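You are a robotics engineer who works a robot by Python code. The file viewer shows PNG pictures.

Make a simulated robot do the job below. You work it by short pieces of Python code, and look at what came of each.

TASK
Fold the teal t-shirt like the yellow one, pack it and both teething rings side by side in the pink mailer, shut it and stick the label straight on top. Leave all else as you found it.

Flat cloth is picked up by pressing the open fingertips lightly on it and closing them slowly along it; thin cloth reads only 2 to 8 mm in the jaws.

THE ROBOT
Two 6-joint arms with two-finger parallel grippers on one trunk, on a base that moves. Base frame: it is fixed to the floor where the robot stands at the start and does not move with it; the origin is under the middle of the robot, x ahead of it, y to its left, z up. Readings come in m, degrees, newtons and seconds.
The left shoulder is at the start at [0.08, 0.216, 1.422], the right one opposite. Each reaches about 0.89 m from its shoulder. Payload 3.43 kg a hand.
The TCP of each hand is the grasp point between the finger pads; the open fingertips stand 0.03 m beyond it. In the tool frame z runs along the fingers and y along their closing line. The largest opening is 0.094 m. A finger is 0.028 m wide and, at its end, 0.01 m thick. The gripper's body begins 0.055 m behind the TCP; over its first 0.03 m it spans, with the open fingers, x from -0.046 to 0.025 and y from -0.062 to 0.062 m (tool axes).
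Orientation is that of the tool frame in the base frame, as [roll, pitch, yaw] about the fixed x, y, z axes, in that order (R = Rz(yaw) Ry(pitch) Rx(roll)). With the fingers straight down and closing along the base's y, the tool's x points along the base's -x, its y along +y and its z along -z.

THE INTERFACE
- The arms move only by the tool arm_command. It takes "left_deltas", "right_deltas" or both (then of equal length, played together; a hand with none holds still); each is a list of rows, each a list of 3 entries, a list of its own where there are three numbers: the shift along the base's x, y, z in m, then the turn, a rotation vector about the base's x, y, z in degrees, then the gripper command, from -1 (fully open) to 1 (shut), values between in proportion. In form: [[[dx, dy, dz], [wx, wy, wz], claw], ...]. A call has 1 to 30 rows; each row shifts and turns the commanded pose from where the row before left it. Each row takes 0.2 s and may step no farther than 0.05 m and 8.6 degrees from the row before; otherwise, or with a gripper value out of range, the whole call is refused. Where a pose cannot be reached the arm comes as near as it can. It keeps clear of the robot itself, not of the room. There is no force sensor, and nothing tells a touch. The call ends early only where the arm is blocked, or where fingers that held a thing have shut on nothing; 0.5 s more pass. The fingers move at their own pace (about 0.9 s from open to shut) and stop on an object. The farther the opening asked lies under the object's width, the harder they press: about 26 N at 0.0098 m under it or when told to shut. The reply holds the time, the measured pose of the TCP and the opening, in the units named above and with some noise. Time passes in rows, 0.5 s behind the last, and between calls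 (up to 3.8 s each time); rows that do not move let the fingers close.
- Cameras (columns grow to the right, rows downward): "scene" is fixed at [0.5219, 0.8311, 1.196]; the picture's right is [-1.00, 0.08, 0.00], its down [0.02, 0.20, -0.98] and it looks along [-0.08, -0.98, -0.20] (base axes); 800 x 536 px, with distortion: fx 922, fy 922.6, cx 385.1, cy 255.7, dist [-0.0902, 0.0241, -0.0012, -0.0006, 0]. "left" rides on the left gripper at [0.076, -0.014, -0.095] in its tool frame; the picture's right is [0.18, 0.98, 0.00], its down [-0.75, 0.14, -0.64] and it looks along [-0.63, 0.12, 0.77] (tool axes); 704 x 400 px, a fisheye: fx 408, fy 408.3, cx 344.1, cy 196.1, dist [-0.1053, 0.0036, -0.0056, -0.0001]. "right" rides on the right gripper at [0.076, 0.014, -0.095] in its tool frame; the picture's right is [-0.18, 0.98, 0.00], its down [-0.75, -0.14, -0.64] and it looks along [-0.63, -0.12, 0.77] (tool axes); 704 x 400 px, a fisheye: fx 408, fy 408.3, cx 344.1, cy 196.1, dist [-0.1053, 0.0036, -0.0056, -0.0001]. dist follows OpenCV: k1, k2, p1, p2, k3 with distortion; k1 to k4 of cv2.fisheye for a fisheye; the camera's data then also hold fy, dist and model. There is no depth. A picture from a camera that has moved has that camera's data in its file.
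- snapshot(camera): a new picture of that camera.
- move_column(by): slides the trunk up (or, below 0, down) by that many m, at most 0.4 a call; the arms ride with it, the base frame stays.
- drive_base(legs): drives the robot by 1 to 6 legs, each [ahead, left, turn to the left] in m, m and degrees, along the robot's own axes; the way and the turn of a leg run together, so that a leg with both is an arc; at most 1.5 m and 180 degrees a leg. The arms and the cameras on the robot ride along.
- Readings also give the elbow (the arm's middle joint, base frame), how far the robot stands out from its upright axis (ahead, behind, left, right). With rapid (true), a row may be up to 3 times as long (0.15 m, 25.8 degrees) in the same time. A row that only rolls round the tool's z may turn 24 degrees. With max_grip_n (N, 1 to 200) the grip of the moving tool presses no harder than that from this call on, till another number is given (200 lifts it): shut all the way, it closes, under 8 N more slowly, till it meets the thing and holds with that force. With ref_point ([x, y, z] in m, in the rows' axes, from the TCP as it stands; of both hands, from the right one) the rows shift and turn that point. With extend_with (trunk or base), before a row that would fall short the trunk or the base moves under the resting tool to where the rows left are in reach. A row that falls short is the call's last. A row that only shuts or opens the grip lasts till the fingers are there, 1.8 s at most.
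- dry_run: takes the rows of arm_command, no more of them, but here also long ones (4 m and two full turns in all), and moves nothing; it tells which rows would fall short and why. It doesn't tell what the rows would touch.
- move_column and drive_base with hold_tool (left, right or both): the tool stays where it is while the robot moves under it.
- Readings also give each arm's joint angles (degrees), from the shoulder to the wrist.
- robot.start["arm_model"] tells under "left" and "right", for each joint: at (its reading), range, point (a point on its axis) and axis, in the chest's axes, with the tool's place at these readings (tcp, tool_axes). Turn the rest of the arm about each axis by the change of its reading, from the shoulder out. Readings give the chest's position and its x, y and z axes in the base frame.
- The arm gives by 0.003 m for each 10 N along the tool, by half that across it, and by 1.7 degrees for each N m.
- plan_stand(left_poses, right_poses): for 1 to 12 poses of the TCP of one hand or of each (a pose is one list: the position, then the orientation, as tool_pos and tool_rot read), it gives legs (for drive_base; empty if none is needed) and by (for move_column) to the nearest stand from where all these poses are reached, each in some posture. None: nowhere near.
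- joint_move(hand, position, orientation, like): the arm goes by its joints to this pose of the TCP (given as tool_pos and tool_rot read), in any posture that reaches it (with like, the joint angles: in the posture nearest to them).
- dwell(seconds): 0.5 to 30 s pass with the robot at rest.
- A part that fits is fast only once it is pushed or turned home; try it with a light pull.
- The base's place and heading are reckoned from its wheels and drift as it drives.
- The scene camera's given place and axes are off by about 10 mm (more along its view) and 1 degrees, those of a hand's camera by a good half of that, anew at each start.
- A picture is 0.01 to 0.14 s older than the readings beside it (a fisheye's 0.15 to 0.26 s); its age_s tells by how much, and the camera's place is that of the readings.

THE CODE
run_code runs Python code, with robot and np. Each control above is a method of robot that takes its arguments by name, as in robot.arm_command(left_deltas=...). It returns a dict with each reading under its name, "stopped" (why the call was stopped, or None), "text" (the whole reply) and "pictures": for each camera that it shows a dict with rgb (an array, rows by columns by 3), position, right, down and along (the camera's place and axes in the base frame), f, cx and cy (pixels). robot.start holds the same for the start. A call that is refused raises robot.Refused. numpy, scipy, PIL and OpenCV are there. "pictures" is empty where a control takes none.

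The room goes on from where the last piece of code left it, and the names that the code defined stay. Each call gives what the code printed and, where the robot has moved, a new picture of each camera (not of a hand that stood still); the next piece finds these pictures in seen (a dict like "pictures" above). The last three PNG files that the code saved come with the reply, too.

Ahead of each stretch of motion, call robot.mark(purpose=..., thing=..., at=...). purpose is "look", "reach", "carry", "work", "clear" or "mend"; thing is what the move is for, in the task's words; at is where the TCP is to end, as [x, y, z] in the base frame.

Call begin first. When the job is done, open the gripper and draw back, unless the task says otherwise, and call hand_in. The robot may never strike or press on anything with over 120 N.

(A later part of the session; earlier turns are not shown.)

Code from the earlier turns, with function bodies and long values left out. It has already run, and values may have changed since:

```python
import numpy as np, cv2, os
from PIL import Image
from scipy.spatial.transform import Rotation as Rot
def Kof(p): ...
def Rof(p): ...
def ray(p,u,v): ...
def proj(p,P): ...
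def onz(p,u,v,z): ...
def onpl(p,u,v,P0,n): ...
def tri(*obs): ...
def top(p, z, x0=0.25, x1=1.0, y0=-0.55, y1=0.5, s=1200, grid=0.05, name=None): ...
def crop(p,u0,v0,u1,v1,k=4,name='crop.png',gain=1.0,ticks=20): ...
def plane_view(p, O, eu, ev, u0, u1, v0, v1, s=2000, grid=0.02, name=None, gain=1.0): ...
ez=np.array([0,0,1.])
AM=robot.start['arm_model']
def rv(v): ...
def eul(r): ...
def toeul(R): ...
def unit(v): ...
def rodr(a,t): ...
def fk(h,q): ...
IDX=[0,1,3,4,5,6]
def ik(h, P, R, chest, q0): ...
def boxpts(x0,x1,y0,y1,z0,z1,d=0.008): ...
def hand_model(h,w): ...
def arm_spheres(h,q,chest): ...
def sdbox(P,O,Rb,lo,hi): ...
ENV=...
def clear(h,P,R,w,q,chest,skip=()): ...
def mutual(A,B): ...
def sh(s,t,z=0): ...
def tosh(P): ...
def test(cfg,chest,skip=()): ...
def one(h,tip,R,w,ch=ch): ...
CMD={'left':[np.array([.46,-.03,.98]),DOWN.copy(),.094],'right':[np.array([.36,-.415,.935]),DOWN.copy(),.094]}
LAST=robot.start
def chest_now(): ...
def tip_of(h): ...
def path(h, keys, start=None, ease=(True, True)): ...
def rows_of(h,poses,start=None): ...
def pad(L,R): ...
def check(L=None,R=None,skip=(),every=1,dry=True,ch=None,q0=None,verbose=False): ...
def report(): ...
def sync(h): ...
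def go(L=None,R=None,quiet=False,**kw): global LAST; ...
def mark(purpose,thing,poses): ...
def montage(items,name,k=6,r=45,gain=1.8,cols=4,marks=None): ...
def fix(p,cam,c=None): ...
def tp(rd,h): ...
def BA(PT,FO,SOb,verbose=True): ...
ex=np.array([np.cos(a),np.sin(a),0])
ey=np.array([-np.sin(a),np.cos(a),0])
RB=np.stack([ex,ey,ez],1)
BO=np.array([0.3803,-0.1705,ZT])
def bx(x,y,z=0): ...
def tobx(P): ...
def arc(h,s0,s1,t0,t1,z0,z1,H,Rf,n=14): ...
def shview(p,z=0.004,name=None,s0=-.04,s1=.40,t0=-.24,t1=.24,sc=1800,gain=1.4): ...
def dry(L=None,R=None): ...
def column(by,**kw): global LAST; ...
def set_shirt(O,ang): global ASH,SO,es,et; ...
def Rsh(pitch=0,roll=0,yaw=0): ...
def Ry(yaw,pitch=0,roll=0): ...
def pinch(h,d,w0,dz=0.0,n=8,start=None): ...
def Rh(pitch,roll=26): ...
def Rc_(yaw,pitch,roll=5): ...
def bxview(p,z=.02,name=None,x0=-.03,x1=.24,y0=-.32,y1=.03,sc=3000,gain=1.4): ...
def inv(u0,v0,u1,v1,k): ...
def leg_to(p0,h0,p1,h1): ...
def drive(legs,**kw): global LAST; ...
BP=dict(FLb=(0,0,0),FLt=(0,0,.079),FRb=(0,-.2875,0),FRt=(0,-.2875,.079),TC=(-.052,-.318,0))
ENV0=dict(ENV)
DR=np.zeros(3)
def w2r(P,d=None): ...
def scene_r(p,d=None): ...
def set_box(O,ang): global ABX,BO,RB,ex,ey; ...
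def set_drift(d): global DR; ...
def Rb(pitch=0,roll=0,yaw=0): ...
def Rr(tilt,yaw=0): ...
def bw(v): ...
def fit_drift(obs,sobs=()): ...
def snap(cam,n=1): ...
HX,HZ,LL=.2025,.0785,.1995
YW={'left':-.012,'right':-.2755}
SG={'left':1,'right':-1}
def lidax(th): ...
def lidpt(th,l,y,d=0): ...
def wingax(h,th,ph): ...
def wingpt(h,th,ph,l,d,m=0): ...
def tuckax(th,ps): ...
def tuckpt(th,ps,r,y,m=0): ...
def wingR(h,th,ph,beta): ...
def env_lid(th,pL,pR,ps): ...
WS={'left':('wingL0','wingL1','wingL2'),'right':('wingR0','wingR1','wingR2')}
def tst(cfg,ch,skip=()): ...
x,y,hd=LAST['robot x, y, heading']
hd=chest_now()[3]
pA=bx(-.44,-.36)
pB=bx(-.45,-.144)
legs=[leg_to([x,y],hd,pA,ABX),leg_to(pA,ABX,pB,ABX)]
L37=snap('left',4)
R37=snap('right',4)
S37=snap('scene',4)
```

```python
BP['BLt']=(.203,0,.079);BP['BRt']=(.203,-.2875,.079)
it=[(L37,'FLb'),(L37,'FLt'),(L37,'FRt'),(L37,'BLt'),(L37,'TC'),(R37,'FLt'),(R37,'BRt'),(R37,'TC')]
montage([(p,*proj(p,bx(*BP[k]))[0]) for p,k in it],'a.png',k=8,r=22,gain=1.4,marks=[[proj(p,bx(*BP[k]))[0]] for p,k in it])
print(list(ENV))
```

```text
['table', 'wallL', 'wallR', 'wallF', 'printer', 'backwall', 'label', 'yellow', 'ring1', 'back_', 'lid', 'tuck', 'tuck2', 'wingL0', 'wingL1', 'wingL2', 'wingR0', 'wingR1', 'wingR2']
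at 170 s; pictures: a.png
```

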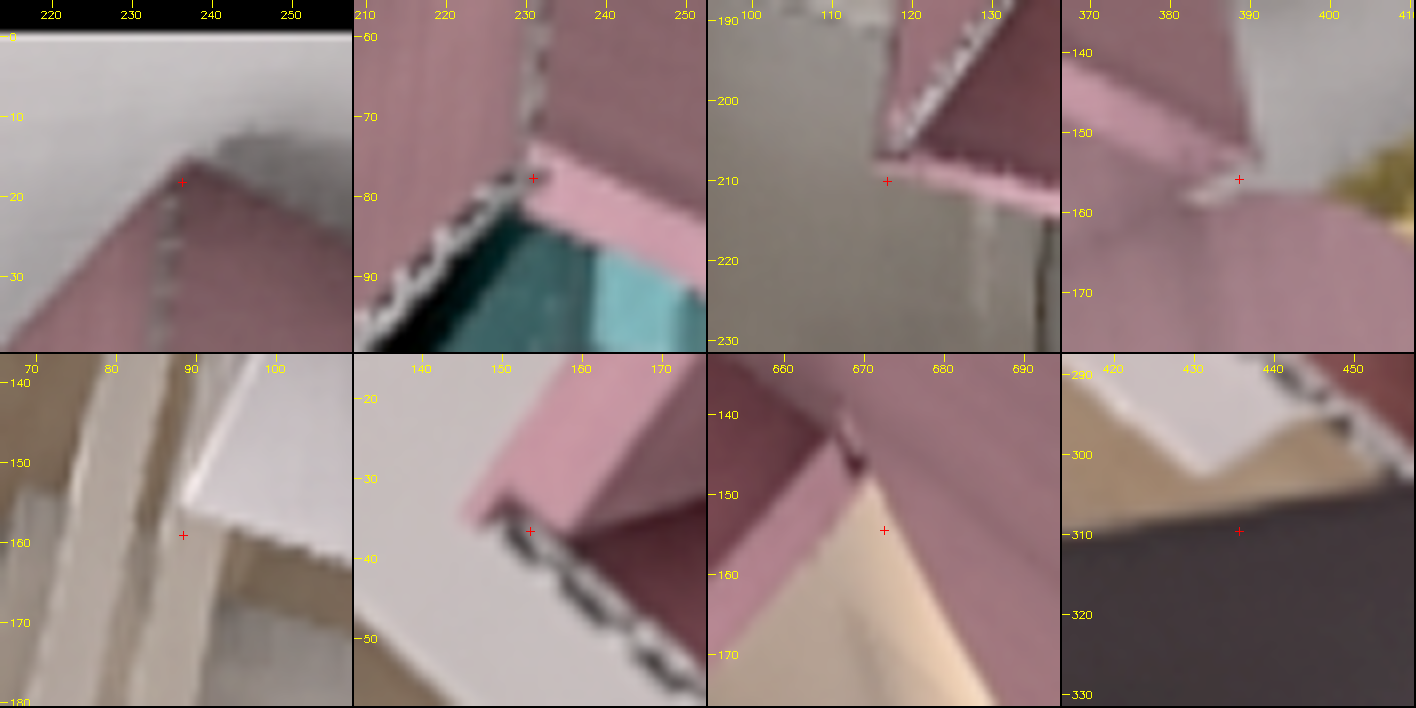

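```python
obs=[(L37,BP['FLb'],(237.2,15.2)),(L37,BP['FLt'],(231,73.5)),(L37,BP['FRt'],(115.5,207.7)),(L37,BP['BLt'],(391,153.5)),(L37,BP['TC'],(88.3,155)),(R37,BP['FLt'],(145,34.5)),(R37,BP['BRt'],(670.3,147.5)),(R37,BP['TC'],(431.2,303))]
d=fit_drift(obs);print(DR)
set_drift(d);env_lid(90,0,0,0)
def outline(th,pL,pR,ps):
    o=[]
    o.append([bx(0,0,.079),bx(.203,0,.079),bx(.203,-.2875,.079),bx(0,-.2875,.079),bx(0,0,.079),bx(0,0,0),bx(.203,0,0),bx(.203,0,.079)])
    o.append([lidpt(th,0,-.012),lidpt(th,LL,-.012),lidpt(th,LL,-.2755),lidpt(th,0,-.2755),lidpt(th,0,-.012)])
    for h,p in(('left',pL),('right',pR)):
        o.append([wingpt(h,th,p,l,d) for l,d in((.002,0),(.006,.02),(.026,.048),(.056,.064),(.086,.068),(.168,.068),(.192,0))])
    o.append([tuckpt(th,ps,r,y) for r,y in((0,-.018),(.05,-.018),(.064,-.024),(.07,-.038),(.07,-.249),(.064,-.263),(.05,-.269),(0,-.269))])
    return o
def overlay(p,o,name,k=2,gain=1.3,box=None):
    a=(255*(p['rgb']/255.)**(1/gain)).astype(np.uint8)
    u0,v0,u1,v1=box or (0,0,a.shape[1],a.shape[0])
    im=cv2.resize(a[v0:v1,u0:u1],None,fx=k,fy=k,interpolation=cv2.INTER_CUBIC)
    for pl in o:
        for A,B in zip(pl[:-1],pl[1:]):
            X=np.linspace(A,B,12)
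            ok=(X-p['position'])@p['along']>0.01
            uv=np.array([proj(p,x)[0] for x in X])
            for i in range(11):
                if ok[i] and ok[i+1] and i%2==0: cv2.line(im,tuple(((uv[i]-[u0,v0]+.5)*k).astype(int).tolist()),tuple(((uv[i+1]-[u0,v0]+.5)*k).astype(int).tolist()),(0,255,0),1,cv2.LINE_AA)
    if name: Image.fromarray(im).save(name)
    return im
S37=snap('scene',4)
o=outline(90,0,0,0)
overlay(L37,o,'a.png');overlay(R37,o,'b.png');overlay(S37,o,'c.png',3,box=(150,80,500,460))
```

```text
drift [-0.0069 -0.005   0.5531] [ 0.5 -1.8  1.4 -1.   2.   0.8  1.3 -1.1  0.6  2.4  0.1  0.3 -0.3  1.2
  0.8  4.4]
[-0.00372553 -0.01020643  0.20769265]
at 170 s; pictures: a.png, b.png, c.png
```

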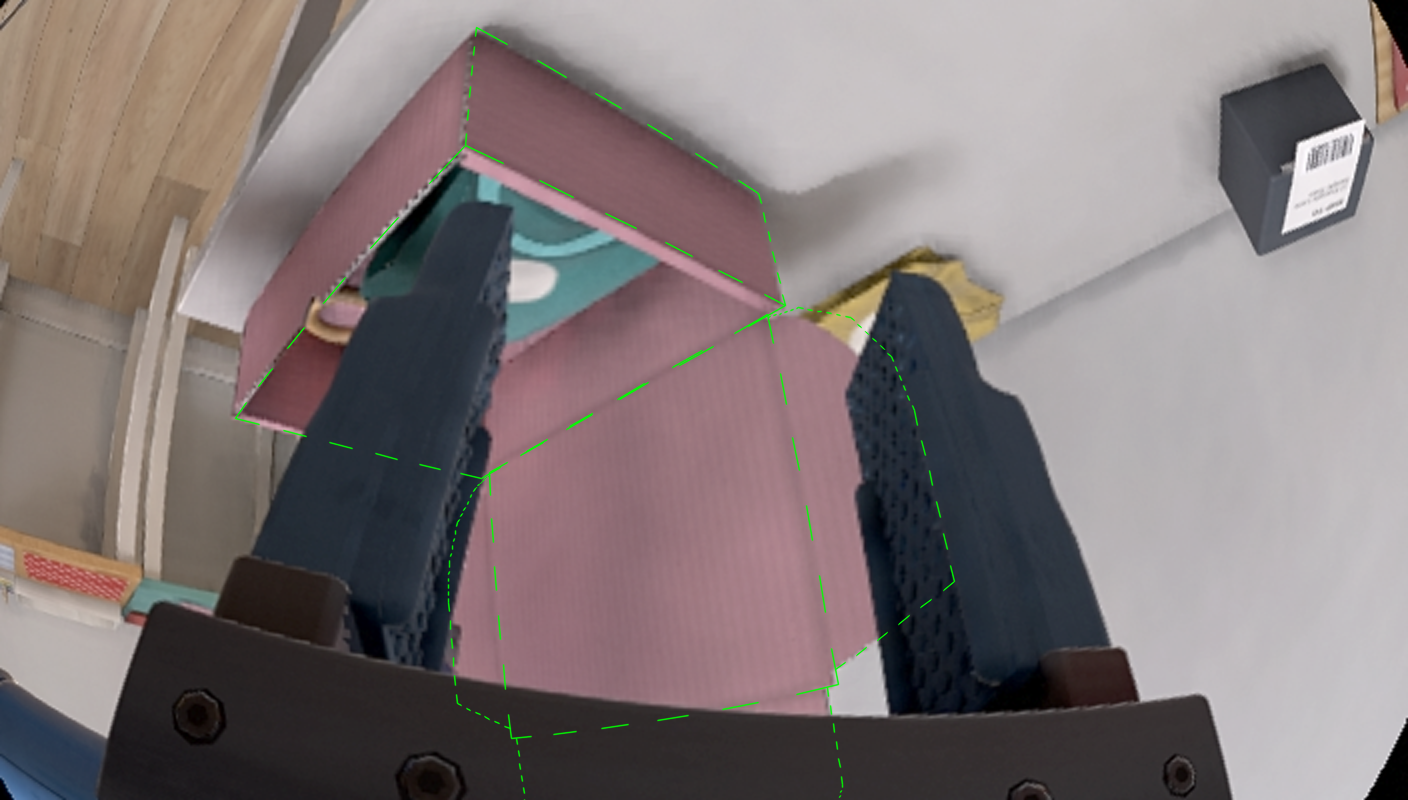

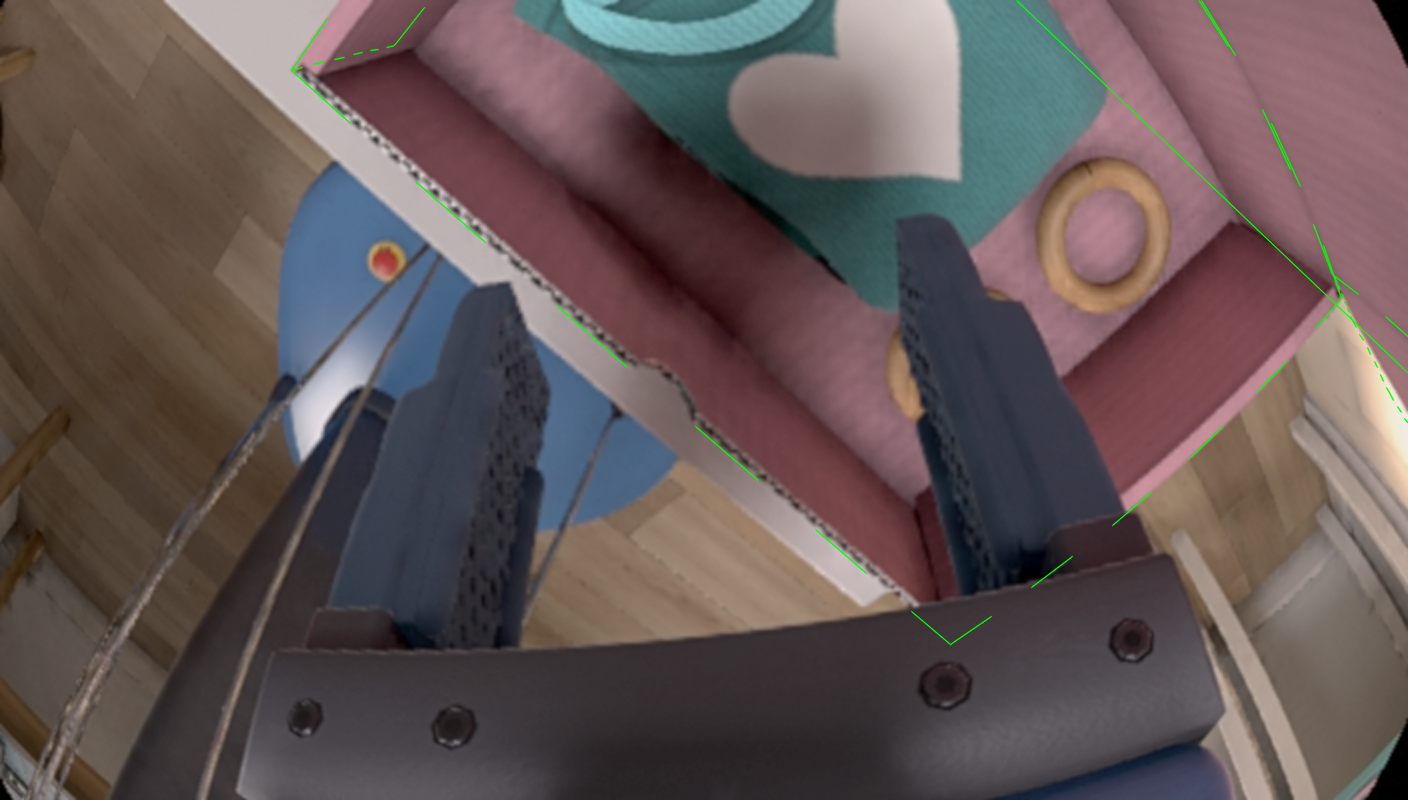

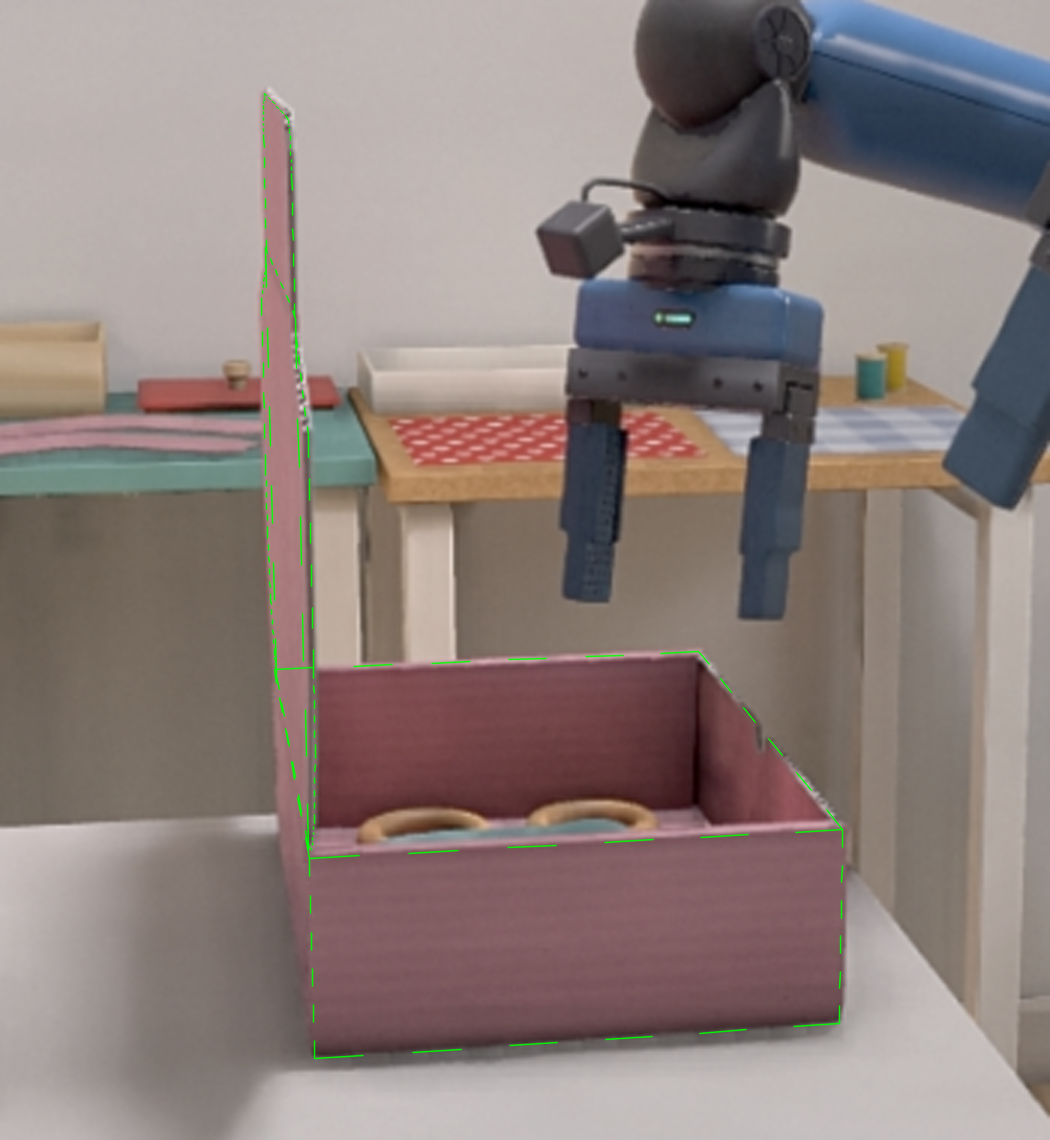

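```python
print(AM['right']['range'],AM['left']['range'],chest_now())
for k in('ring1',):
    ENV.pop(k,None);ENV0.pop(k,None)
def tuckR(h,th,ps,g,sx):
    T,M=tuckax(th,ps);g=np.radians(g);s=-SG[h]
    z=np.cos(g)*s*ey-np.sin(g)*T;x=sx*(np.sin(g)*s*ey+np.cos(g)*T)
    return np.stack([x,np.cross(z,x),z],1)
print(SG)
def best_ik(h,P,R,ch):
    out=[]
    for q5 in(0,70,-70,140,-140):
      for q6 in(-70,70):
        q,e,m=ik(h,P,R,ch,[0,10,0,90,q5,q6,0])
        if e<1e-3 and 0<q[3]<180:
            q=(q+180)%360-180;rg=np.array(AM[h]['range']);m=np.minimum(q-rg[:,0],rg[:,1]-q)[IDX].min()
            if not any(np.abs(q-o[0]).max()<1 for o in out): out.append((q,m))
    return sorted(out,key=lambda o:-o[1])
c0=chest_now()
for cz in(1.476,1.40,1.30):
  ch=(c0[0],c0[1],cz,c0[3])
  for g in(20,40,60):
    print('cz',cz,'g',g)
    for ps in(0,45,90,135):
        R_=tuckR('right',90,ps,g,1);tip=tuckpt(90,ps,.035,-.24);P=tip-.03*R_[:,2]
        o=best_ik('right',P,R_,ch);env_lid(90,0,0,ps)
        print('  ',ps,[(q[IDX].round(0).astype(int).tolist(),round(m)) for q,m in o[:2]])
env_lid(90,0,0,0)
```

```text
[[-107.0, 107.0], [-66.0, 124.0], [0.0, 0.0], [2.0, 147.0], [-164.0, 164.0], [-115.0, 115.0], [-172.0, 172.0]] [[-107.0, 107.0], [-66.0, 124.0], [0.0, 0.0], [2.0, 147.0], [-164.0, 164.0], [-115.0, 115.0], [-172.0, 172.0]] (-0.0565, -0.3785, 1.4763, np.float64(7.226637263731748))
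{'left': 1, 'right': -1}
cz 1.476 g 20
   0 [([10, 41, 50, 70, -99, 88], 16), ([10, 41, 50, -110, 99, -92], 16)]
   45 [([11, 24, 72, 76, -88, 50], 27), ([11, 24, 72, -104, 88, -130], 27)]
   90 [([12, 20, 65, 91, -82, -6], 33), ([12, 20, 65, -89, 82, 174], -2)]
   135 []
cz 1.476 g 40
   0 [([6, 40, 65, 52, -103, 98], 12), ([6, 40, 65, -128, 103, -82], 12)]
   45 [([7, 16, 94, 56, -80, 66], 35), ([7, 16, 94, -124, 80, -114], 35)]
   90 [([8, 6, 83, 91, -58, -1], 57), ([8, 6, 83, -89, 58, 179], -7)]
   135 []
cz 1.476 g 60
   0 [([0, 41, 72, 32, -109, 102], 6), ([0, 41, 72, -148, 109, -78], 6)]
   45 [([-1, 11, 107, 30, -75, 82], 40), ([-1, 11, 107, -150, 75, -98], 14)]
   90 [([-1, -3, 94, 89, -29, 1], 53), ([-1, -3, 94, -91, 29, -179], -7)]
   135 []
cz 1.4 g 20
   0 [([10, 41, 64, 72, -104, 101], 11), ([10, 41, 64, -108, 104, -79], 11)]
   45 [([11, 26, 84, 76, -92, 63], 23), ([11, 26, 84, -104, 92, -117], 23)]
   90 [([12, 18, 80, 89, -82, 9], 33), ([12, 18, 80, -91, 82, -171], 1)]
   135 [([11, 27, 52, 104, -90, -55], 25), ([11, 27, 52, -76, 90, 125], 25)]
cz 1.4 g 40
   0 [([6, 43, 73, 54, -110, 107], 5), ([6, 43, 73, -126, 110, -73], 5)]
   45 [([7, 20, 102, 55, -87, 76], 28), ([7, 20, 102, -125, 87, -104], 28)]
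   90 [([8, 6, 97, 82, -59, 15], 50), ([8, 6, 97, -98, 59, -165], 7)]
   135 [([7, 18, 56, 123, -77, -63], 38), ([7, 18, 56, -57, 77, 117], 38)]
cz 1.4 g 60
   0 [([0, 46, 77, 34, -118, 108], -3), ([0, 46, 77, -146, 118, -72], -3)]
   45 [([-1, 17, 114, 29, -86, 89], 29), ([-1, 17, 114, -151, 86, -91], 13)]
   90 [([-1, -3, 107, 66, -32, 28], 40), ([-1, -3, 107, -114, 32, -152], 20)]
   135 [([-1, 14, 56, -32, 69, 102], 46), ([-1, 14, 56, 148, -69, -78], 16)]
cz 1.3 g 20
   0 [([10, 46, 73, 76, -108, 115], 7), ([10, 46, 73, -104, 108, -65], 7)]
   45 [([11, 31, 93, 77, -95, 78], 20), ([11, 31, 93, -103, 95, -102], 20)]
   90 [([12, 21, 94, 87, -83, 26], 32), ([12, 21, 94, -93, 83, -154], 18)]
   135 [([11, 24, 75, 103, -85, -35], 30), ([11, 24, 75, -77, 85, 145], 27)]
cz 1.3 g 40
   0 [([6, 50, 77, 59, -117, 118], -2), ([6, 50, 77, -121, 117, -62], -2)]
   45 [([7, 28, 109, 55, -96, 89], 19), ([7, 28, 109, -125, 96, -91], 19)]
   90 [([8, 10, 110, 73, -63, 35], 37), ([8, 10, 110, -107, 63, -145], 27)]
   135 [([7, 14, 80, 117, -67, -44], 47), ([7, 14, 80, -63, 67, 136], 36)]
cz 1.3 g 60
   0 [([0, 55, 79, 38, -126, 116], -11), ([0, 55, 79, -142, 126, -64], -11)]
   45 [([-1, 28, 119, 30, -101, 97], 14), ([-1, 28, 119, -150, 101, -83], 14)]
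   90 [([-1, 2, 121, 46, -42, 53], 26), ([-1, 2, 121, -134, 42, -127], 26)]
   135 [([-1, 8, 82, -39, 52, 116], 56), ([-1, 8, 82, 141, -52, -64], 23)]
at 170 s; pictures: none, as the robot has not moved
```

```python
def trial(h,seq,ch,q0):
    q=np.array(q0,float)
    for lab,tip,R_,w,env in seq:
        env_lid(*env);P=tip-.03*R_[:,2];q,e,m=ik(h,P,R_,ch,q);c,S=clear(h,P,R_,w,q,ch)
        ks=sorted(c,key=c.get)[:4]
        print('  ',lab,q[IDX].round(0).astype(int).tolist(),'e%.3f m%.0f'%(e,m),{k:round(float(c[k]),3) for k in ks})
for cz in(1.42,1.39):
    ch=(c0[0],c0[1],cz,c0[3]);print(cz)
    for g0,g1 in((30,30),(28,18)):
        print(' g',g0,g1)
        trial('right',[(ps,tuckpt(90,ps,.032,-.238),tuckR('right',90,ps,g0+(g1-g0)*ps/140,1),.007,(90,0,0,ps)) for ps in(0,35,70,105,125,140,150)],ch,[10,41,0,64,72,-104,101])
    print(' wings')
    trial('right',[(ph,wingpt('right',90,ph,.115,.036),wingR('right',90,ph,58),.007,(90,ph,ph,108)) for ph in(0,30,60,90,110,125,135)],ch,[10,41,0,64,72,-104,-80])
    trial('left',[(ph,wingpt('left',90,ph,.115,.036),wingR('left',90,ph,58),.007,(90,ph,ph,108)) for ph in(0,30,60,90,110,125,135)],ch,[10,41,0,64,-72,-104,80])
env_lid(90,0,0,0)
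```

```text
1.42
 g 30 30
   0 [8, 41, 66, 63, -105, 101] e0.000 m10 {'tuck2': 0.002, 'tuck': 0.002, 'lid': 0.02, 'wingR0': 0.043}
   35 [9, 25, 88, 64, -92, 76] e0.000 m23 {'tuck': 0.002, 'tuck2': 0.002, 'lid': 0.019, 'wingR0': 0.04}
   70 [10, 14, 92, 75, -75, 37] e0.000 m40 {'tuck': 0.002, 'tuck2': 0.002, 'lid': 0.019, 'wingR0': 0.035}
   105 [10, 13, 77, 98, -71, -15] e0.000 m44 {'tuck': 0.002, 'tuck2': 0.002, 'lid': 0.014, 'wingR0': 0.027}
   125 [10, 19, 60, 110, -79, -47] e0.000 m36 {'tuck': 0.002, 'tuck2': 0.002, 'lid': 0.007, 'wingR1': 0.009}
   140 [9, 28, 39, 115, -89, -71] e0.000 m26 {'wingR1': -0.001, 'wingR2': -0.001, 'lid': 0.001, 'tuck': 0.002}
   150 [9, 41, 12, 115, -99, -92] e0.005 m10 {'lid': -0.001, 'wingR0': -0.001, 'wingR1': -0.001, 'wingR2': -0.001}
 g 28 18
   0 [8, 41, 65, 64, -104, 101] e0.000 m11 {'tuck2': 0.002, 'tuck': 0.002, 'lid': 0.02, 'wingR0': 0.042}
   35 [10, 26, 84, 69, -92, 73] e0.000 m23 {'tuck': 0.002, 'tuck2': 0.002, 'lid': 0.019, 'wingR0': 0.039}
   70 [11, 18, 84, 80, -81, 33] e0.000 m34 {'tuck': 0.002, 'tuck2': 0.002, 'lid': 0.018, 'wingR0': 0.033}
   105 [12, 19, 70, 95, -82, -16] e0.000 m33 {'tuck': 0.002, 'tuck2': 0.002, 'wingR2': 0.013, 'lid': 0.013}
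   125 [11, 25, 55, 101, -87, -44] e0.000 m28 {'wingR2': -0.001, 'wingR1': -0.001, 'tuck': 0.002, 'tuck2': 0.002}
   140 [11, 33, 38, 103, -94, -67] e0.000 m21 {'wingR2': -0.001, 'wingR1': -0.001, 'lid': 0.0, 'tuck': 0.002}
   150 [11, 45, 12, 102, -99, -90] e0.000 m10 {'wingR2': -0.001, 'wingR1': -0.001, 'lid': -0.001, 'wingR0': -0.001}
 wings
   0 [15, 44, 40, 56, -99, -103] e0.000 m16 {'wingR2': 0.002, 'wingR1': 0.002, 'wingR0': 0.002, 'lid': 0.029}
   30 [14, 19, 83, 55, -83, -71] e0.000 m32 {'wingR2': 0.002, 'wingR1': 0.002, 'wingR0': 0.002, 'lid': 0.028}
   60 [5, 3, 104, 34, -59, -39] e0.000 m43 {'wingR1': 0.002, 'wingR2': 0.002, 'wingR0': 0.002, 'lid': 0.027}
   90 [-14, 0, 108, -16, -51, 18] e0.000 m39 {'wingR1': 0.002, 'wingR2': 0.002, 'wingR0': 0.002, 'tuck2': 0.021}
   110 [-25, 6, 100, -42, -65, 49] e0.000 m47 {'wingR2': 0.002, 'wingR1': 0.002, 'wingR0': 0.002, 'tuck2': 0.003}
   125 [-30, 14, 90, -52, -78, 65] e0.000 m37 {'tuck2': -0.001, 'tuck': 0.001, 'wingR2': 0.002, 'wingR1': 0.002}
   135 [-32, 21, 80, -56, -85, 74] e0.000 m30 {'tuck': -0.001, 'tuck2': -0.001, 'wingR1': 0.002, 'wingR2': 0.002}
   0 [15, 69, -12, 55, -84, 234] e0.000 m-62 {'wingL2': 0.002, 'wingL1': 0.002, 'wingL0': 0.002, 'lid': 0.029}
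   30 [15, 84, -57, 87, -55, 212] e0.000 m-59 {'wingL1': 0.002, 'wingL2': 0.002, 'wingL0': 0.002, 'lid': 0.028}
   60 [6, 87, -79, 140, -51, 186] e0.000 m-81 {'wingL2': 0.002, 'wingL1': 0.002, 'wingL0': 0.002, 'lid': 0.027}
   90 [-13, 87, -83, 194, -54, 179] e0.000 m-85 {'wingL2': 0.002, 'wingL1': 0.002, 'wingL0': 0.002, 'tuck2': 0.021}
   110 [-24, 87, -76, 230, -50, 170] e0.000 m-78 {'wingL1': 0.002, 'wingL2': 0.002, 'wingL0': 0.002, 'tuck2': 0.003}
   125 [-29, 86, -66, 258, -51, 157] e0.000 m-94 {'tuck2': -0.001, 'tuck': 0.001, 'wingL1': 0.002, 'wingL2': 0.002}
   135 [-31, 84, -56, 274, -56, 147] e0.000 m-110 {'tuck': -0.001, 'tuck2': -0.001, 'wingL2': 0.002, 'wingL0': 0.002}
1.39
 g 30 30
   0 [8, 42, 70, 64, -107, 105] e0.000 m8 {'tuck2': 0.002, 'tuck': 0.002, 'lid': 0.02, 'wingR0': 0.043}
   35 [9, 27, 91, 64, -94, 80] e0.000 m21 {'tuck': 0.002, 'tuck2': 0.002, 'lid': 0.019, 'wingR0': 0.04}
   70 [10, 15, 96, 74, -77, 42] e0.000 m38 {'tuck': 0.002, 'tuck2': 0.002, 'lid': 0.019, 'wingR0': 0.035}
   105 [10, 13, 83, 96, -71, -10] e0.000 m44 {'tuck': 0.002, 'tuck2': 0.002, 'lid': 0.014, 'wingR0': 0.027}
   125 [10, 18, 68, 108, -77, -41] e0.000 m38 {'tuck': 0.002, 'tuck2': 0.002, 'lid': 0.007, 'wingR1': 0.009}
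   140 [9, 25, 51, 115, -85, -63] e0.000 m30 {'wingR1': -0.001, 'wingR2': -0.001, 'lid': 0.001, 'tuck': 0.002}
   150 [9, 32, 35, 116, -93, -80] e0.000 m22 {'lid': -0.001, 'wingR0': -0.001, 'wingR1': -0.001, 'wingR2': -0.001}
 g 28 18
   0 [8, 42, 69, 66, -106, 105] e0.000 m9 {'tuck2': 0.002, 'tuck': 0.002, 'lid': 0.02, 'wingR0': 0.042}
   35 [10, 28, 87, 69, -94, 77] e0.000 m21 {'tuck': 0.002, 'tuck2': 0.002, 'lid': 0.019, 'wingR0': 0.039}
   70 [11, 19, 89, 79, -82, 38] e0.000 m33 {'tuck': 0.002, 'tuck2': 0.002, 'lid': 0.018, 'wingR0': 0.033}
   105 [12, 19, 76, 95, -81, -10] e0.000 m34 {'tuck': 0.002, 'tuck2': 0.002, 'wingR2': 0.013, 'lid': 0.013}
   125 [11, 24, 63, 101, -86, -38] e0.000 m29 {'wingR2': -0.001, 'wingR1': -0.001, 'tuck': 0.002, 'tuck2': 0.002}
   140 [11, 29, 50, 104, -92, -59] e0.000 m23 {'wingR2': -0.001, 'wingR1': -0.001, 'lid': 0.0, 'tuck': 0.002}
   150 [11, 35, 39, 104, -96, -74] e0.000 m19 {'wingR2': -0.001, 'wingR1': -0.001, 'lid': -0.001, 'wingR0': -0.001}
 wings
   0 [15, 43, 48, 57, -103, -97] e0.000 m12 {'wingR2': 0.002, 'wingR1': 0.002, 'wingR0': 0.002, 'lid': 0.029}
   30 [14, 19, 87, 55, -86, -67] e0.000 m29 {'wingR2': 0.002, 'wingR1': 0.002, 'wingR0': 0.002, 'lid': 0.028}
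   60 [5, 4, 108, 32, -64, -36] e0.000 m39 {'wingR1': 0.002, 'wingR2': 0.002, 'wingR0': 0.002, 'lid': 0.027}
   90 [-14, 1, 112, -15, -57, 16] e0.000 m35 {'wingR1': 0.002, 'wingR2': 0.002, 'wingR0': 0.002, 'tuck2': 0.021}
   110 [-25, 7, 104, -40, -69, 45] e0.000 m43 {'wingR2': 0.002, 'wingR1': 0.002, 'wingR0': 0.002, 'tuck2': 0.003}
   125 [-30, 15, 94, -51, -81, 61] e0.000 m34 {'tuck2': -0.001, 'tuck': 0.001, 'wingR2': 0.002, 'wingR1': 0.002}
   135 [-32, 21, 85, -56, -88, 70] e0.000 m27 {'tuck': -0.001, 'tuck2': -0.001, 'wingR1': 0.002, 'wingR2': 0.002}
   0 [15, 75, -21, 56, -83, 232] e0.000 m-60 {'wingL2': 0.002, 'wingL1': 0.002, 'wingL0': 0.002, 'lid': 0.029}
   30 [15, 89, -62, 87, -55, 212] e0.000 m-64 {'wingL1': 0.002, 'wingL2': 0.002, 'wingL0': 0.002, 'lid': 0.028}
   60 [6, 92, -83, 140, -51, 187] e0.000 m-85 {'wingL2': 0.002, 'wingL1': 0.002, 'wingL0': 0.002, 'lid': 0.027}
   90 [-13, 92, -87, 194, -54, 179] e0.000 m-89 {'wingL2': 0.002, 'wingL1': 0.002, 'wingL0': 0.002, 'tuck2': 0.021}
   110 [-24, 91, -80, 230, -50, 170] e0.000 m-82 {'wingL1': 0.002, 'wingL2': 0.002, 'wingL0': 0.002, 'tuck2': 0.003}
   125 [-29, 90, -70, 258, -51, 156] e0.000 m-94 {'tuck2': -0.001, 'tuck': 0.001, 'wingL1': 0.002, 'wingL2': 0.002}
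   135 [-31, 88, -61, 274, -56, 147] e0.000 m-110 {'tuck': -0.001, 'tuck2': -0.001, 'wingL2': 0.002, 'wingL0': 0.002}
at 170 s; pictures: none, as the robot has not moved
```

```python
CZ=1.41;ch=(c0[0],c0[1],CZ,c0[3])
WL,WD,WB=.102,.036,64
TR,TY=.038,-.236
def gam(ps): return 30+6*ps/140
trial('right',[(ps,tuckpt(90,ps,TR,TY),tuckR('right',90,ps,gam(ps),1),.008,(90,0,0,ps)) for ps in(0,70,125,135,142)],ch,[10,41,0,64,72,-104,101])
for h in('right','left'):
    trial(h,[(ph,wingpt(h,90,ph,WL,WD),wingR(h,90,ph,WB),.008,(90,ph,ph,112)) for ph in(0,30,60,90,110,125)],ch,[15,44,0,40,56,-99,-103])
env_lid(90,0,0,0)
for h in CMD:
    print(h,tobx(tip_of(h)).round(3),ik(h,CMD[h][0],CMD[h][1],ch,LAST[h+'_joint angles']))
RL=wingR('left',90,0,WB);tL=wingpt('left',90,0,WL,WD);RR=tuckR('right',90,0,30,1);tR=tuckpt(90,0,TR,TY)
for h,R_ in(('left',RL),('right',RR)): print(h,np.degrees(Rot.from_matrix(R_@CMD[h][1].T).magnitude()))
def slerp(A,B,t): return Rot.from_rotvec(t*Rot.from_matrix(B@A.T).as_rotvec()).as_matrix()@A
Lp=path('left',[(7,bx(.10,.112,.228),slerp(CMD['left'][1],RL,.55),None),(13,tL-.07*RL[:,2]-.008*ex,RL,.045),(18,tL,RL,.024)])
Rp=path('right',[(7,bx(.09,-.255,.27),slerp(CMD['right'][1],RR,.55),None),(13,tR-.065*RR[:,2]-.008*ex,RR,.045),(18,tR,RR,.024)])
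q0={h:ik(h,CMD[h][0],CMD[h][1],ch,LAST[h+'_joint angles'])[0] for h in CMD}
check(Lp,Rp,dry=False,ch=ch,q0=q0,verbose=True)
```

```text
0 [8, 41, 68, 63, -106, 104] e0.000 m9 {'tuck': 0.002, 'tuck2': 0.002, 'lid': 0.026, 'wingR0': 0.049}
   70 [10, 12, 97, 72, -73, 41] e0.000 m42 {'tuck': 0.002, 'tuck2': 0.002, 'lid': 0.025, 'wingR0': 0.042}
   125 [9, 15, 65, 114, -73, -47] e0.000 m42 {'tuck': 0.002, 'tuck2': 0.002, 'lid': 0.012, 'wingR1': 0.02}
   135 [8, 21, 52, 119, -81, -63] e0.000 m34 {'tuck2': 0.002, 'tuck': 0.002, 'wingR1': 0.005, 'wingR2': 0.005}
   142 [8, 26, 40, 122, -88, -75] e0.000 m27 {'wingR1': -0.001, 'wingR2': -0.001, 'tuck2': 0.002, 'tuck': 0.002}
   0 [16, 49, 26, 61, -97, -110] e0.000 m18 {'wingR2': 0.002, 'wingR1': 0.002, 'wingR0': 0.002, 'lid': 0.03}
   30 [16, 18, 80, 62, -81, -77] e0.000 m34 {'wingR2': 0.002, 'wingR1': 0.002, 'wingR0': 0.002, 'lid': 0.029}
   60 [6, 1, 102, 42, -52, -46] e0.000 m45 {'wingR1': 0.002, 'wingR2': 0.002, 'wingR0': 0.003, 'lid': 0.029}
   90 [-15, -3, 106, -21, -42, 22] e0.000 m41 {'wingR1': 0.002, 'wingR2': 0.002, 'wingR0': 0.002, 'lid': 0.028}
   110 [-27, 4, 98, -50, -60, 56] e0.000 m49 {'wingR2': 0.002, 'wingR1': 0.002, 'wingR0': 0.002, 'tuck2': 0.015}
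   125 [-32, 13, 87, -59, -74, 70] e0.000 m41 {'wingR1': 0.002, 'wingR2': 0.002, 'wingR0': 0.002, 'tuck2': 0.003}
   0 [16, 52, 21, 60, -96, -113] e0.000 m19 {'wingL2': 0.002, 'wingL1': 0.002, 'wingL0': 0.002, 'lid': 0.03}
   30 [16, 19, 79, 62, -81, -77] e0.000 m34 {'wingL0': 0.002, 'wingL1': 0.002, 'wingL2': 0.002, 'lid': 0.029}
   60 [7, 1, 102, 43, -53, -47] e0.000 m45 {'wingL2': 0.002, 'wingL1': 0.002, 'wingL0': 0.002, 'lid': 0.029}
   90 [-14, -3, 106, -19, -41, 20] e0.000 m41 {'wingL2': 0.002, 'wingL1': 0.002, 'wingL0': 0.002, 'lid': 0.028}
   110 [-26, 4, 99, -49, -59, 55] e0.000 m48 {'wingL2': 0.002, 'wingL1': 0.002, 'wingL0': 0.002, 'tuck2': 0.015}
   125 [-31, 12, 88, -59, -73, 69] e0.000 m42 {'wingL2': 0.002, 'wingL0': 0.002, 'wingL1': 0.002, 'tuck2': 0.003}
left [-0.032  0.121  0.23 ] (array([  21.01153072,   -3.39063736,    0.        ,  137.80175173,
         20.1706557 , -115.06124087,  -64.55285546]), np.float64(4.4547722239967895e-08), np.float64(-0.061240872061802065))
right [ 0.046 -0.118  0.14 ] (array([ -27.71658061,   15.89495411,    0.        ,   98.66289473,
          5.48756111, -103.62348118,  155.06636283]), np.float64(1.262181581311635e-06), np.float64(11.376518815013398))
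left 59.353814097016716
right 58.944322052169646
left max step 0.024 m 5.8 deg 18 rows
right max step 0.035 m 5.8 deg 18 rows
0 left [  22.   -2.    0.  136.   23. -115.  -65.] 0.0 wallF 0.178
0 right [ -25.   15.    0.  102.    8. -105.  152.] 0.0 wallF 0.068
1 left [  23.    1.    0.  132.   27. -116.  -66.] 0.0 wallL 0.176
1 right [ -21.   14.    0.  105.   11. -106.  148.] 0.0 wallF 0.084
2 left [  24.    5.    0.  126.   32. -115.  -67.] 0.0 wingL2 0.165
2 right [ -16.   14.    0.  109.   17. -108.  143.] 0.0 tuck2 0.089
3 left [  25.    9.    0.  120.   37. -115.  -69.] 0.0 wingL2 0.143
3 right [ -10.   14.    0.  111.   23. -110.  138.] 0.0 tuck2 0.087
4 left [  25.   13.    0.  112.   41. -114.  -71.] 0.0 wingL2 0.121
4 right [  -4.   16.    0.  112.   31. -113.  133.] 0.0 tuck 0.08
5 left [  25.   17.    0.  104.   46. -114.  -74.] 0.0 wingL2 0.101
5 right [   1.   18.    0.  110.   38. -115.  129.] 0.0 tuck 0.073
6 left [  25.   21.    0.   97.   49. -113.  -77.] 0.0 wingL2 0.084
6 right [   5.   21.    0.  108.   43. -116.  127.] 0.0 tuck 0.064
7 left [  25.   25.    0.   88.   52. -112.  -80.] 0.0 wingL2 0.069
7 right [   7.   24.    0.  104.   49. -116.  124.] 0.0 tuck 0.052
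8 left [  25.   29.    0.   78.   55. -111.  -85.] 0.0 wingL2 0.054
8 right [  10.   28.    0.   97.   54. -115.  120.] 0.0 tuck 0.032
9 left [  24.   35.    0.   65.   58. -110.  -91.] 0.0 wingL2 0.042
9 right [  11.   33.    0.   89.   59. -114.  116.] 0.0 tuck 0.013
10 left [  23.   41.    0.   52.   59. -109.  -98.] 0.0 wingL2 0.035
10 right [  13.   38.    0.   80.   63. -113.  111.] 0.0 tuck 0.018
11 left [  23.   47.    0.   37.   60. -107. -106.] 0.0 wingL2 0.03
11 right [  13.   42.    0.   74.   65. -113.  107.] 0.0 tuck2 0.027
12 left [  22.   52.    0.   25.   59. -104. -111.] 0.0 wingL2 0.028
12 right [  13.   43.    0.   71.   66. -112.  105.] 0.0 tuck2 0.031
13 left [  21.   55.    0.   20.   59. -101. -114.] 0.0 wingL2 0.022
13 right [  13.   43.    0.   70.   66. -112.  105.] 0.0 tuck2 0.026
14 left [  20.   55.    0.   17.   59.  -99. -115.] 0.0 wingL2 0.015
14 right [  12.   43.    0.   70.   65. -111.  105.] 0.0 tuck2 0.015
15 left [  18.   54.    0.   18.   59.  -98. -115.] 0.0 wingL2 0.015
15 right [  10.   42.    0.   69.   64. -109.  105.] 0.0 tuck 0.012
16 left [  17.   53.    0.   19.   60.  -97. -114.] 0.0 wingL2 0.012
16 right [   9.   42.    0.   69.   64. -107.  104.] 0.0 tuck 0.011
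17 left [  16.   52.    0.   21.   60.  -96. -113.] 0.0 wingL1 0.01
17 right [   8.   41.    0.   68.   63. -106.  104.] 0.0 tuck 0.01
{'left': {'err': (0.0, 17), 'mar': (-1, 1), 'clr': (0.01, 'wingL1', 17)}, 'right': {'err': (0.0, 17), 'mar': (-1, 6), 'clr': (0.01, 'tuck', 17)}} mutual (0.191, 0) end q {'left': [16.0, 52.0, 0.0, 21.0, 60.0, -96.0, -113.0], 'right': [8.0, 41.0, 0.0, 68.0, 63.0, -106.0, 104.0]}
at 170 s; pictures: none, as the robot has not moved
```

```python
CZ=1.43;ch=(c0[0],c0[1],CZ,c0[3])
def bet(ph): return 55+9*min(ph,90)/90
RL=wingR('left',90,0,bet(0))
trial('right',[(ps,tuckpt(90,ps,TR,TY),tuckR('right',90,ps,gam(ps),1),.008,(90,0,0,ps)) for ps in(0,125,135,140)],ch,[10,41,0,64,72,-104,101]);env_lid(90,0,0,0)
Lp=path('left',[(7,bx(.10,.112,.232),slerp(CMD['left'][1],RL,.55),None),(13,tL-.07*RL[:,2]-.006*ex,RL,.045),(18,tL,RL,.024)])
Rp=path('right',[(7,bx(.085,-.275,.265),slerp(CMD['right'][1],RR,.62),.05),(13,tR-.07*RR[:,2]-.006*ex,RR,.045),(18,tR,RR,.024)])
q0={h:ik(h,CMD[h][0],CMD[h][1],ch,LAST[h+'_joint angles'])[0] for h in CMD}
check(Lp,Rp,dry=False,ch=ch,q0=q0,verbose=True)
```

```text
0 [8, 41, 66, 62, -104, 101] e0.000 m11 {'tuck': 0.002, 'tuck2': 0.002, 'lid': 0.026, 'wingR0': 0.049}
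   125 [9, 16, 59, 115, -75, -51] e0.000 m40 {'tuck': 0.002, 'tuck2': 0.002, 'lid': 0.012, 'wingR1': 0.02}
   135 [8, 23, 44, 120, -83, -68] e0.000 m32 {'tuck2': 0.002, 'tuck': 0.002, 'wingR1': 0.005, 'wingR2': 0.005}
   140 [8, 28, 33, 122, -89, -77] e0.000 m26 {'wingR1': -0.001, 'wingR2': -0.001, 'tuck2': 0.002, 'tuck': 0.002}
left max step 0.024 m 5.2 deg 18 rows
right max step 0.039 m 6.4 deg 18 rows
0 left [  22.   -4.    0.  134.   22. -112.  -67.] 0.0 wallL 0.178
0 right [ -25.   13.    0.  100.    8. -101.  151.] 0.0 wallF 0.068
1 left [  22.   -1.    0.  130.   25. -112.  -68.] 0.0 wallL 0.177
1 right [ -20.   12.    0.  104.   13. -102.  146.] 0.0 wallF 0.083
2 left [  23.    3.    0.  125.   29. -113.  -69.] 0.0 wingL2 0.165
2 right [ -13.   11.    0.  108.   19. -104.  139.] 0.0 tuck 0.093
3 left [  24.    7.    0.  119.   33. -113.  -71.] 0.0 wingL2 0.143
3 right [  -6.   11.    0.  110.   26. -107.  132.] 0.0 tuck 0.092
4 left [  24.   12.    0.  112.   37. -113.  -73.] 0.0 wingL2 0.121
4 right [   1.   13.    0.  109.   34. -110.  126.] 0.0 tuck 0.087
5 left [  24.   16.    0.  104.   40. -113.  -76.] 0.0 wingL2 0.101
5 right [   6.   15.    0.  108.   41. -112.  122.] 0.0 lid 0.087
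6 left [  24.   20.    0.   97.   43. -112.  -78.] 0.0 wingL2 0.083
6 right [   9.   18.    0.  105.   47. -113.  119.] 0.0 lid 0.079
7 left [  23.   24.    0.   89.   46. -112.  -82.] 0.0 wingL2 0.067
7 right [  11.   22.    0.  100.   51. -114.  117.] 0.0 tuck 0.064
8 left [  23.   29.    0.   80.   49. -111.  -86.] 0.0 wingL2 0.051
8 right [  12.   27.    0.   94.   56. -114.  114.] 0.0 tuck 0.043
9 left [  22.   34.    0.   69.   51. -110.  -91.] 0.0 wingL2 0.039
9 right [  13.   32.    0.   86.   60. -113.  111.] 0.0 tuck 0.022
10 left [  21.   39.    0.   57.   52. -108.  -96.] 0.0 wingL2 0.03
10 right [  13.   37.    0.   78.   63. -112.  107.] 0.0 tuck 0.024
11 left [  20.   44.    0.   46.   53. -106. -102.] 0.0 wingL2 0.025
11 right [  14.   41.    0.   71.   64. -112.  104.] 0.0 tuck2 0.032
12 left [  20.   47.    0.   40.   53. -104. -104.] 0.0 wingL2 0.023
12 right [  14.   43.    0.   68.   65. -112.  102.] 0.0 tuck2 0.036
13 left [  19.   47.    0.   38.   53. -103. -105.] 0.0 wingL2 0.018
13 right [  13.   43.    0.   68.   65. -111.  102.] 0.0 tuck2 0.03
14 left [  18.   47.    0.   37.   53. -101. -105.] 0.0 wingL2 0.016
14 right [  12.   42.    0.   68.   64. -109.  102.] 0.0 tuck2 0.018
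15 left [  16.   47.    0.   35.   53.  -99. -106.] 0.0 wingL2 0.015
15 right [  10.   41.    0.   67.   63. -108.  102.] 0.0 tuck 0.012
16 left [  15.   47.    0.   34.   53.  -97. -106.] 0.0 wingL2 0.012
16 right [   9.   41.    0.   67.   63. -106.  101.] 0.0 tuck2 0.012
17 left [  14.   46.    0.   34.   53.  -96. -107.] 0.0 wingL2 0.01
17 right [   8.   41.    0.   66.   62. -104.  101.] 0.0 tuck 0.01
{'left': {'err': (0.0, 17), 'mar': (2, 2), 'clr': (0.01, 'wingL2', 17)}, 'right': {'err': (0.0, 17), 'mar': (1, 7), 'clr': (0.01, 'tuck', 17)}} mutual (0.194, 0) end q {'left': [14.0, 46.0, 0.0, 34.0, 53.0, -96.0, -107.0], 'right': [8.0, 41.0, 0.0, 66.0, 62.0, -104.0, 101.0]}
at 170 s; pictures: none, as the robot has not moved
```

```python
mark('reach','pink mailer: tuck flap and left wing',Rp)
column(CZ-chest_now()[2],hold_tool='both')
print(chest_now())
check(Lp,Rp,every=3)
```

```text
left tip [ 0.3276 -0.0605  1.0306] err mm [ 0.4 -1.   1. ] deg [ 0.1 -0.   0. ] w 0.0601 q [21.1, -5.6, 0.0, 135.8, 19.5, -111.0, -66.2]
right tip [ 0.4335 -0.2886  0.9407] err mm [ 0.2 -1.1  0.2] deg [-0.  -0.  -0.1] w 0.0691 q [-27.8, 15.0, 0.0, 96.2, 5.4, -100.2, 154.9]
t 171.8 chest [-0.0562, -0.38, 1.4307] stopped None
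(-0.0562, -0.38, 1.4307, np.float64(7.209585179269125))
left max step 0.024 m 5.2 deg 18 rows
right max step 0.039 m 6.4 deg 18 rows
{'left': {'err': (0.0, 17), 'mar': (2, 3), 'clr': (0.01, 'wingL2', 17)}, 'right': {'err': (0.0, 17), 'mar': (2, 6), 'clr': (0.01, 'tuck', 17)}} mutual (0.194, 0) end q {'left': [15.0, 46.0, 0.0, 33.0, 53.0, -96.0, -107.0], 'right': [8.0, 40.0, 0.0, 66.0, 62.0, -104.0, 101.0]}
DRY: every row is in reach
at 172 s; pictures: scene
```

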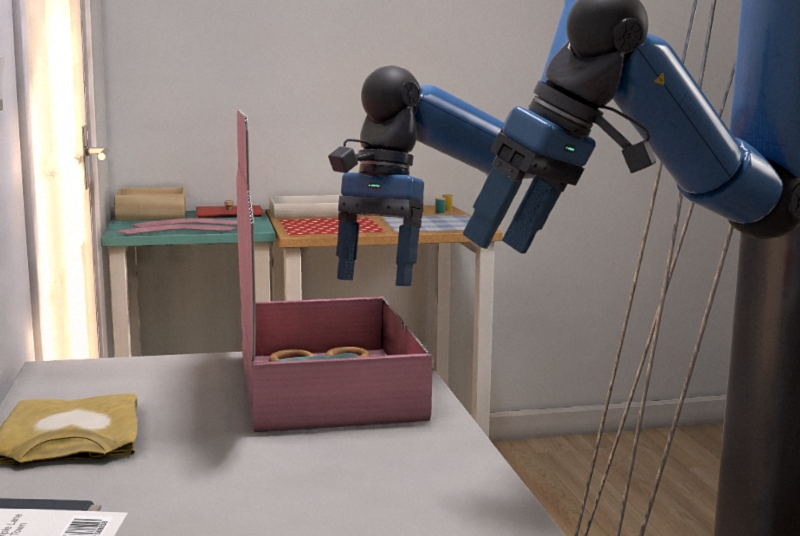

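```python
mark('reach','pink mailer: tuck flap and left wing',Rp)
go(Lp,Rp)
L38=snap('left',3);R38=snap('right',3);S38=snap('scene',3)
o=outline(90,0,0,0)
overlay(L38,o,'a.png');overlay(R38,o,'b.png');overlay(S38,o,'c.png',3,box=(100,20,500,460))
```

```text
left tip [ 0.5713 -0.1282  0.9806] err mm [ 0.  -1.4  0.2] deg [ 0.1  0.1 -0.1] w 0.0241 q [14.4, 46.3, 0.0, 33.9, 52.7, -96.1, -106.6]
right tip [ 0.604  -0.386   1.1155] err mm [ 0.6 -1.2 -0.5] deg [ 0.1  0.3 -0.3] w 0.0246 q [7.6, 40.4, 0.0, 66.0, 62.5, -104.3, 101.2]
t 176.0 chest [-0.056, -0.3801, 1.4307] stopped None
at 176 s; pictures: scene, right, left, a.png, b.png, c.png
```

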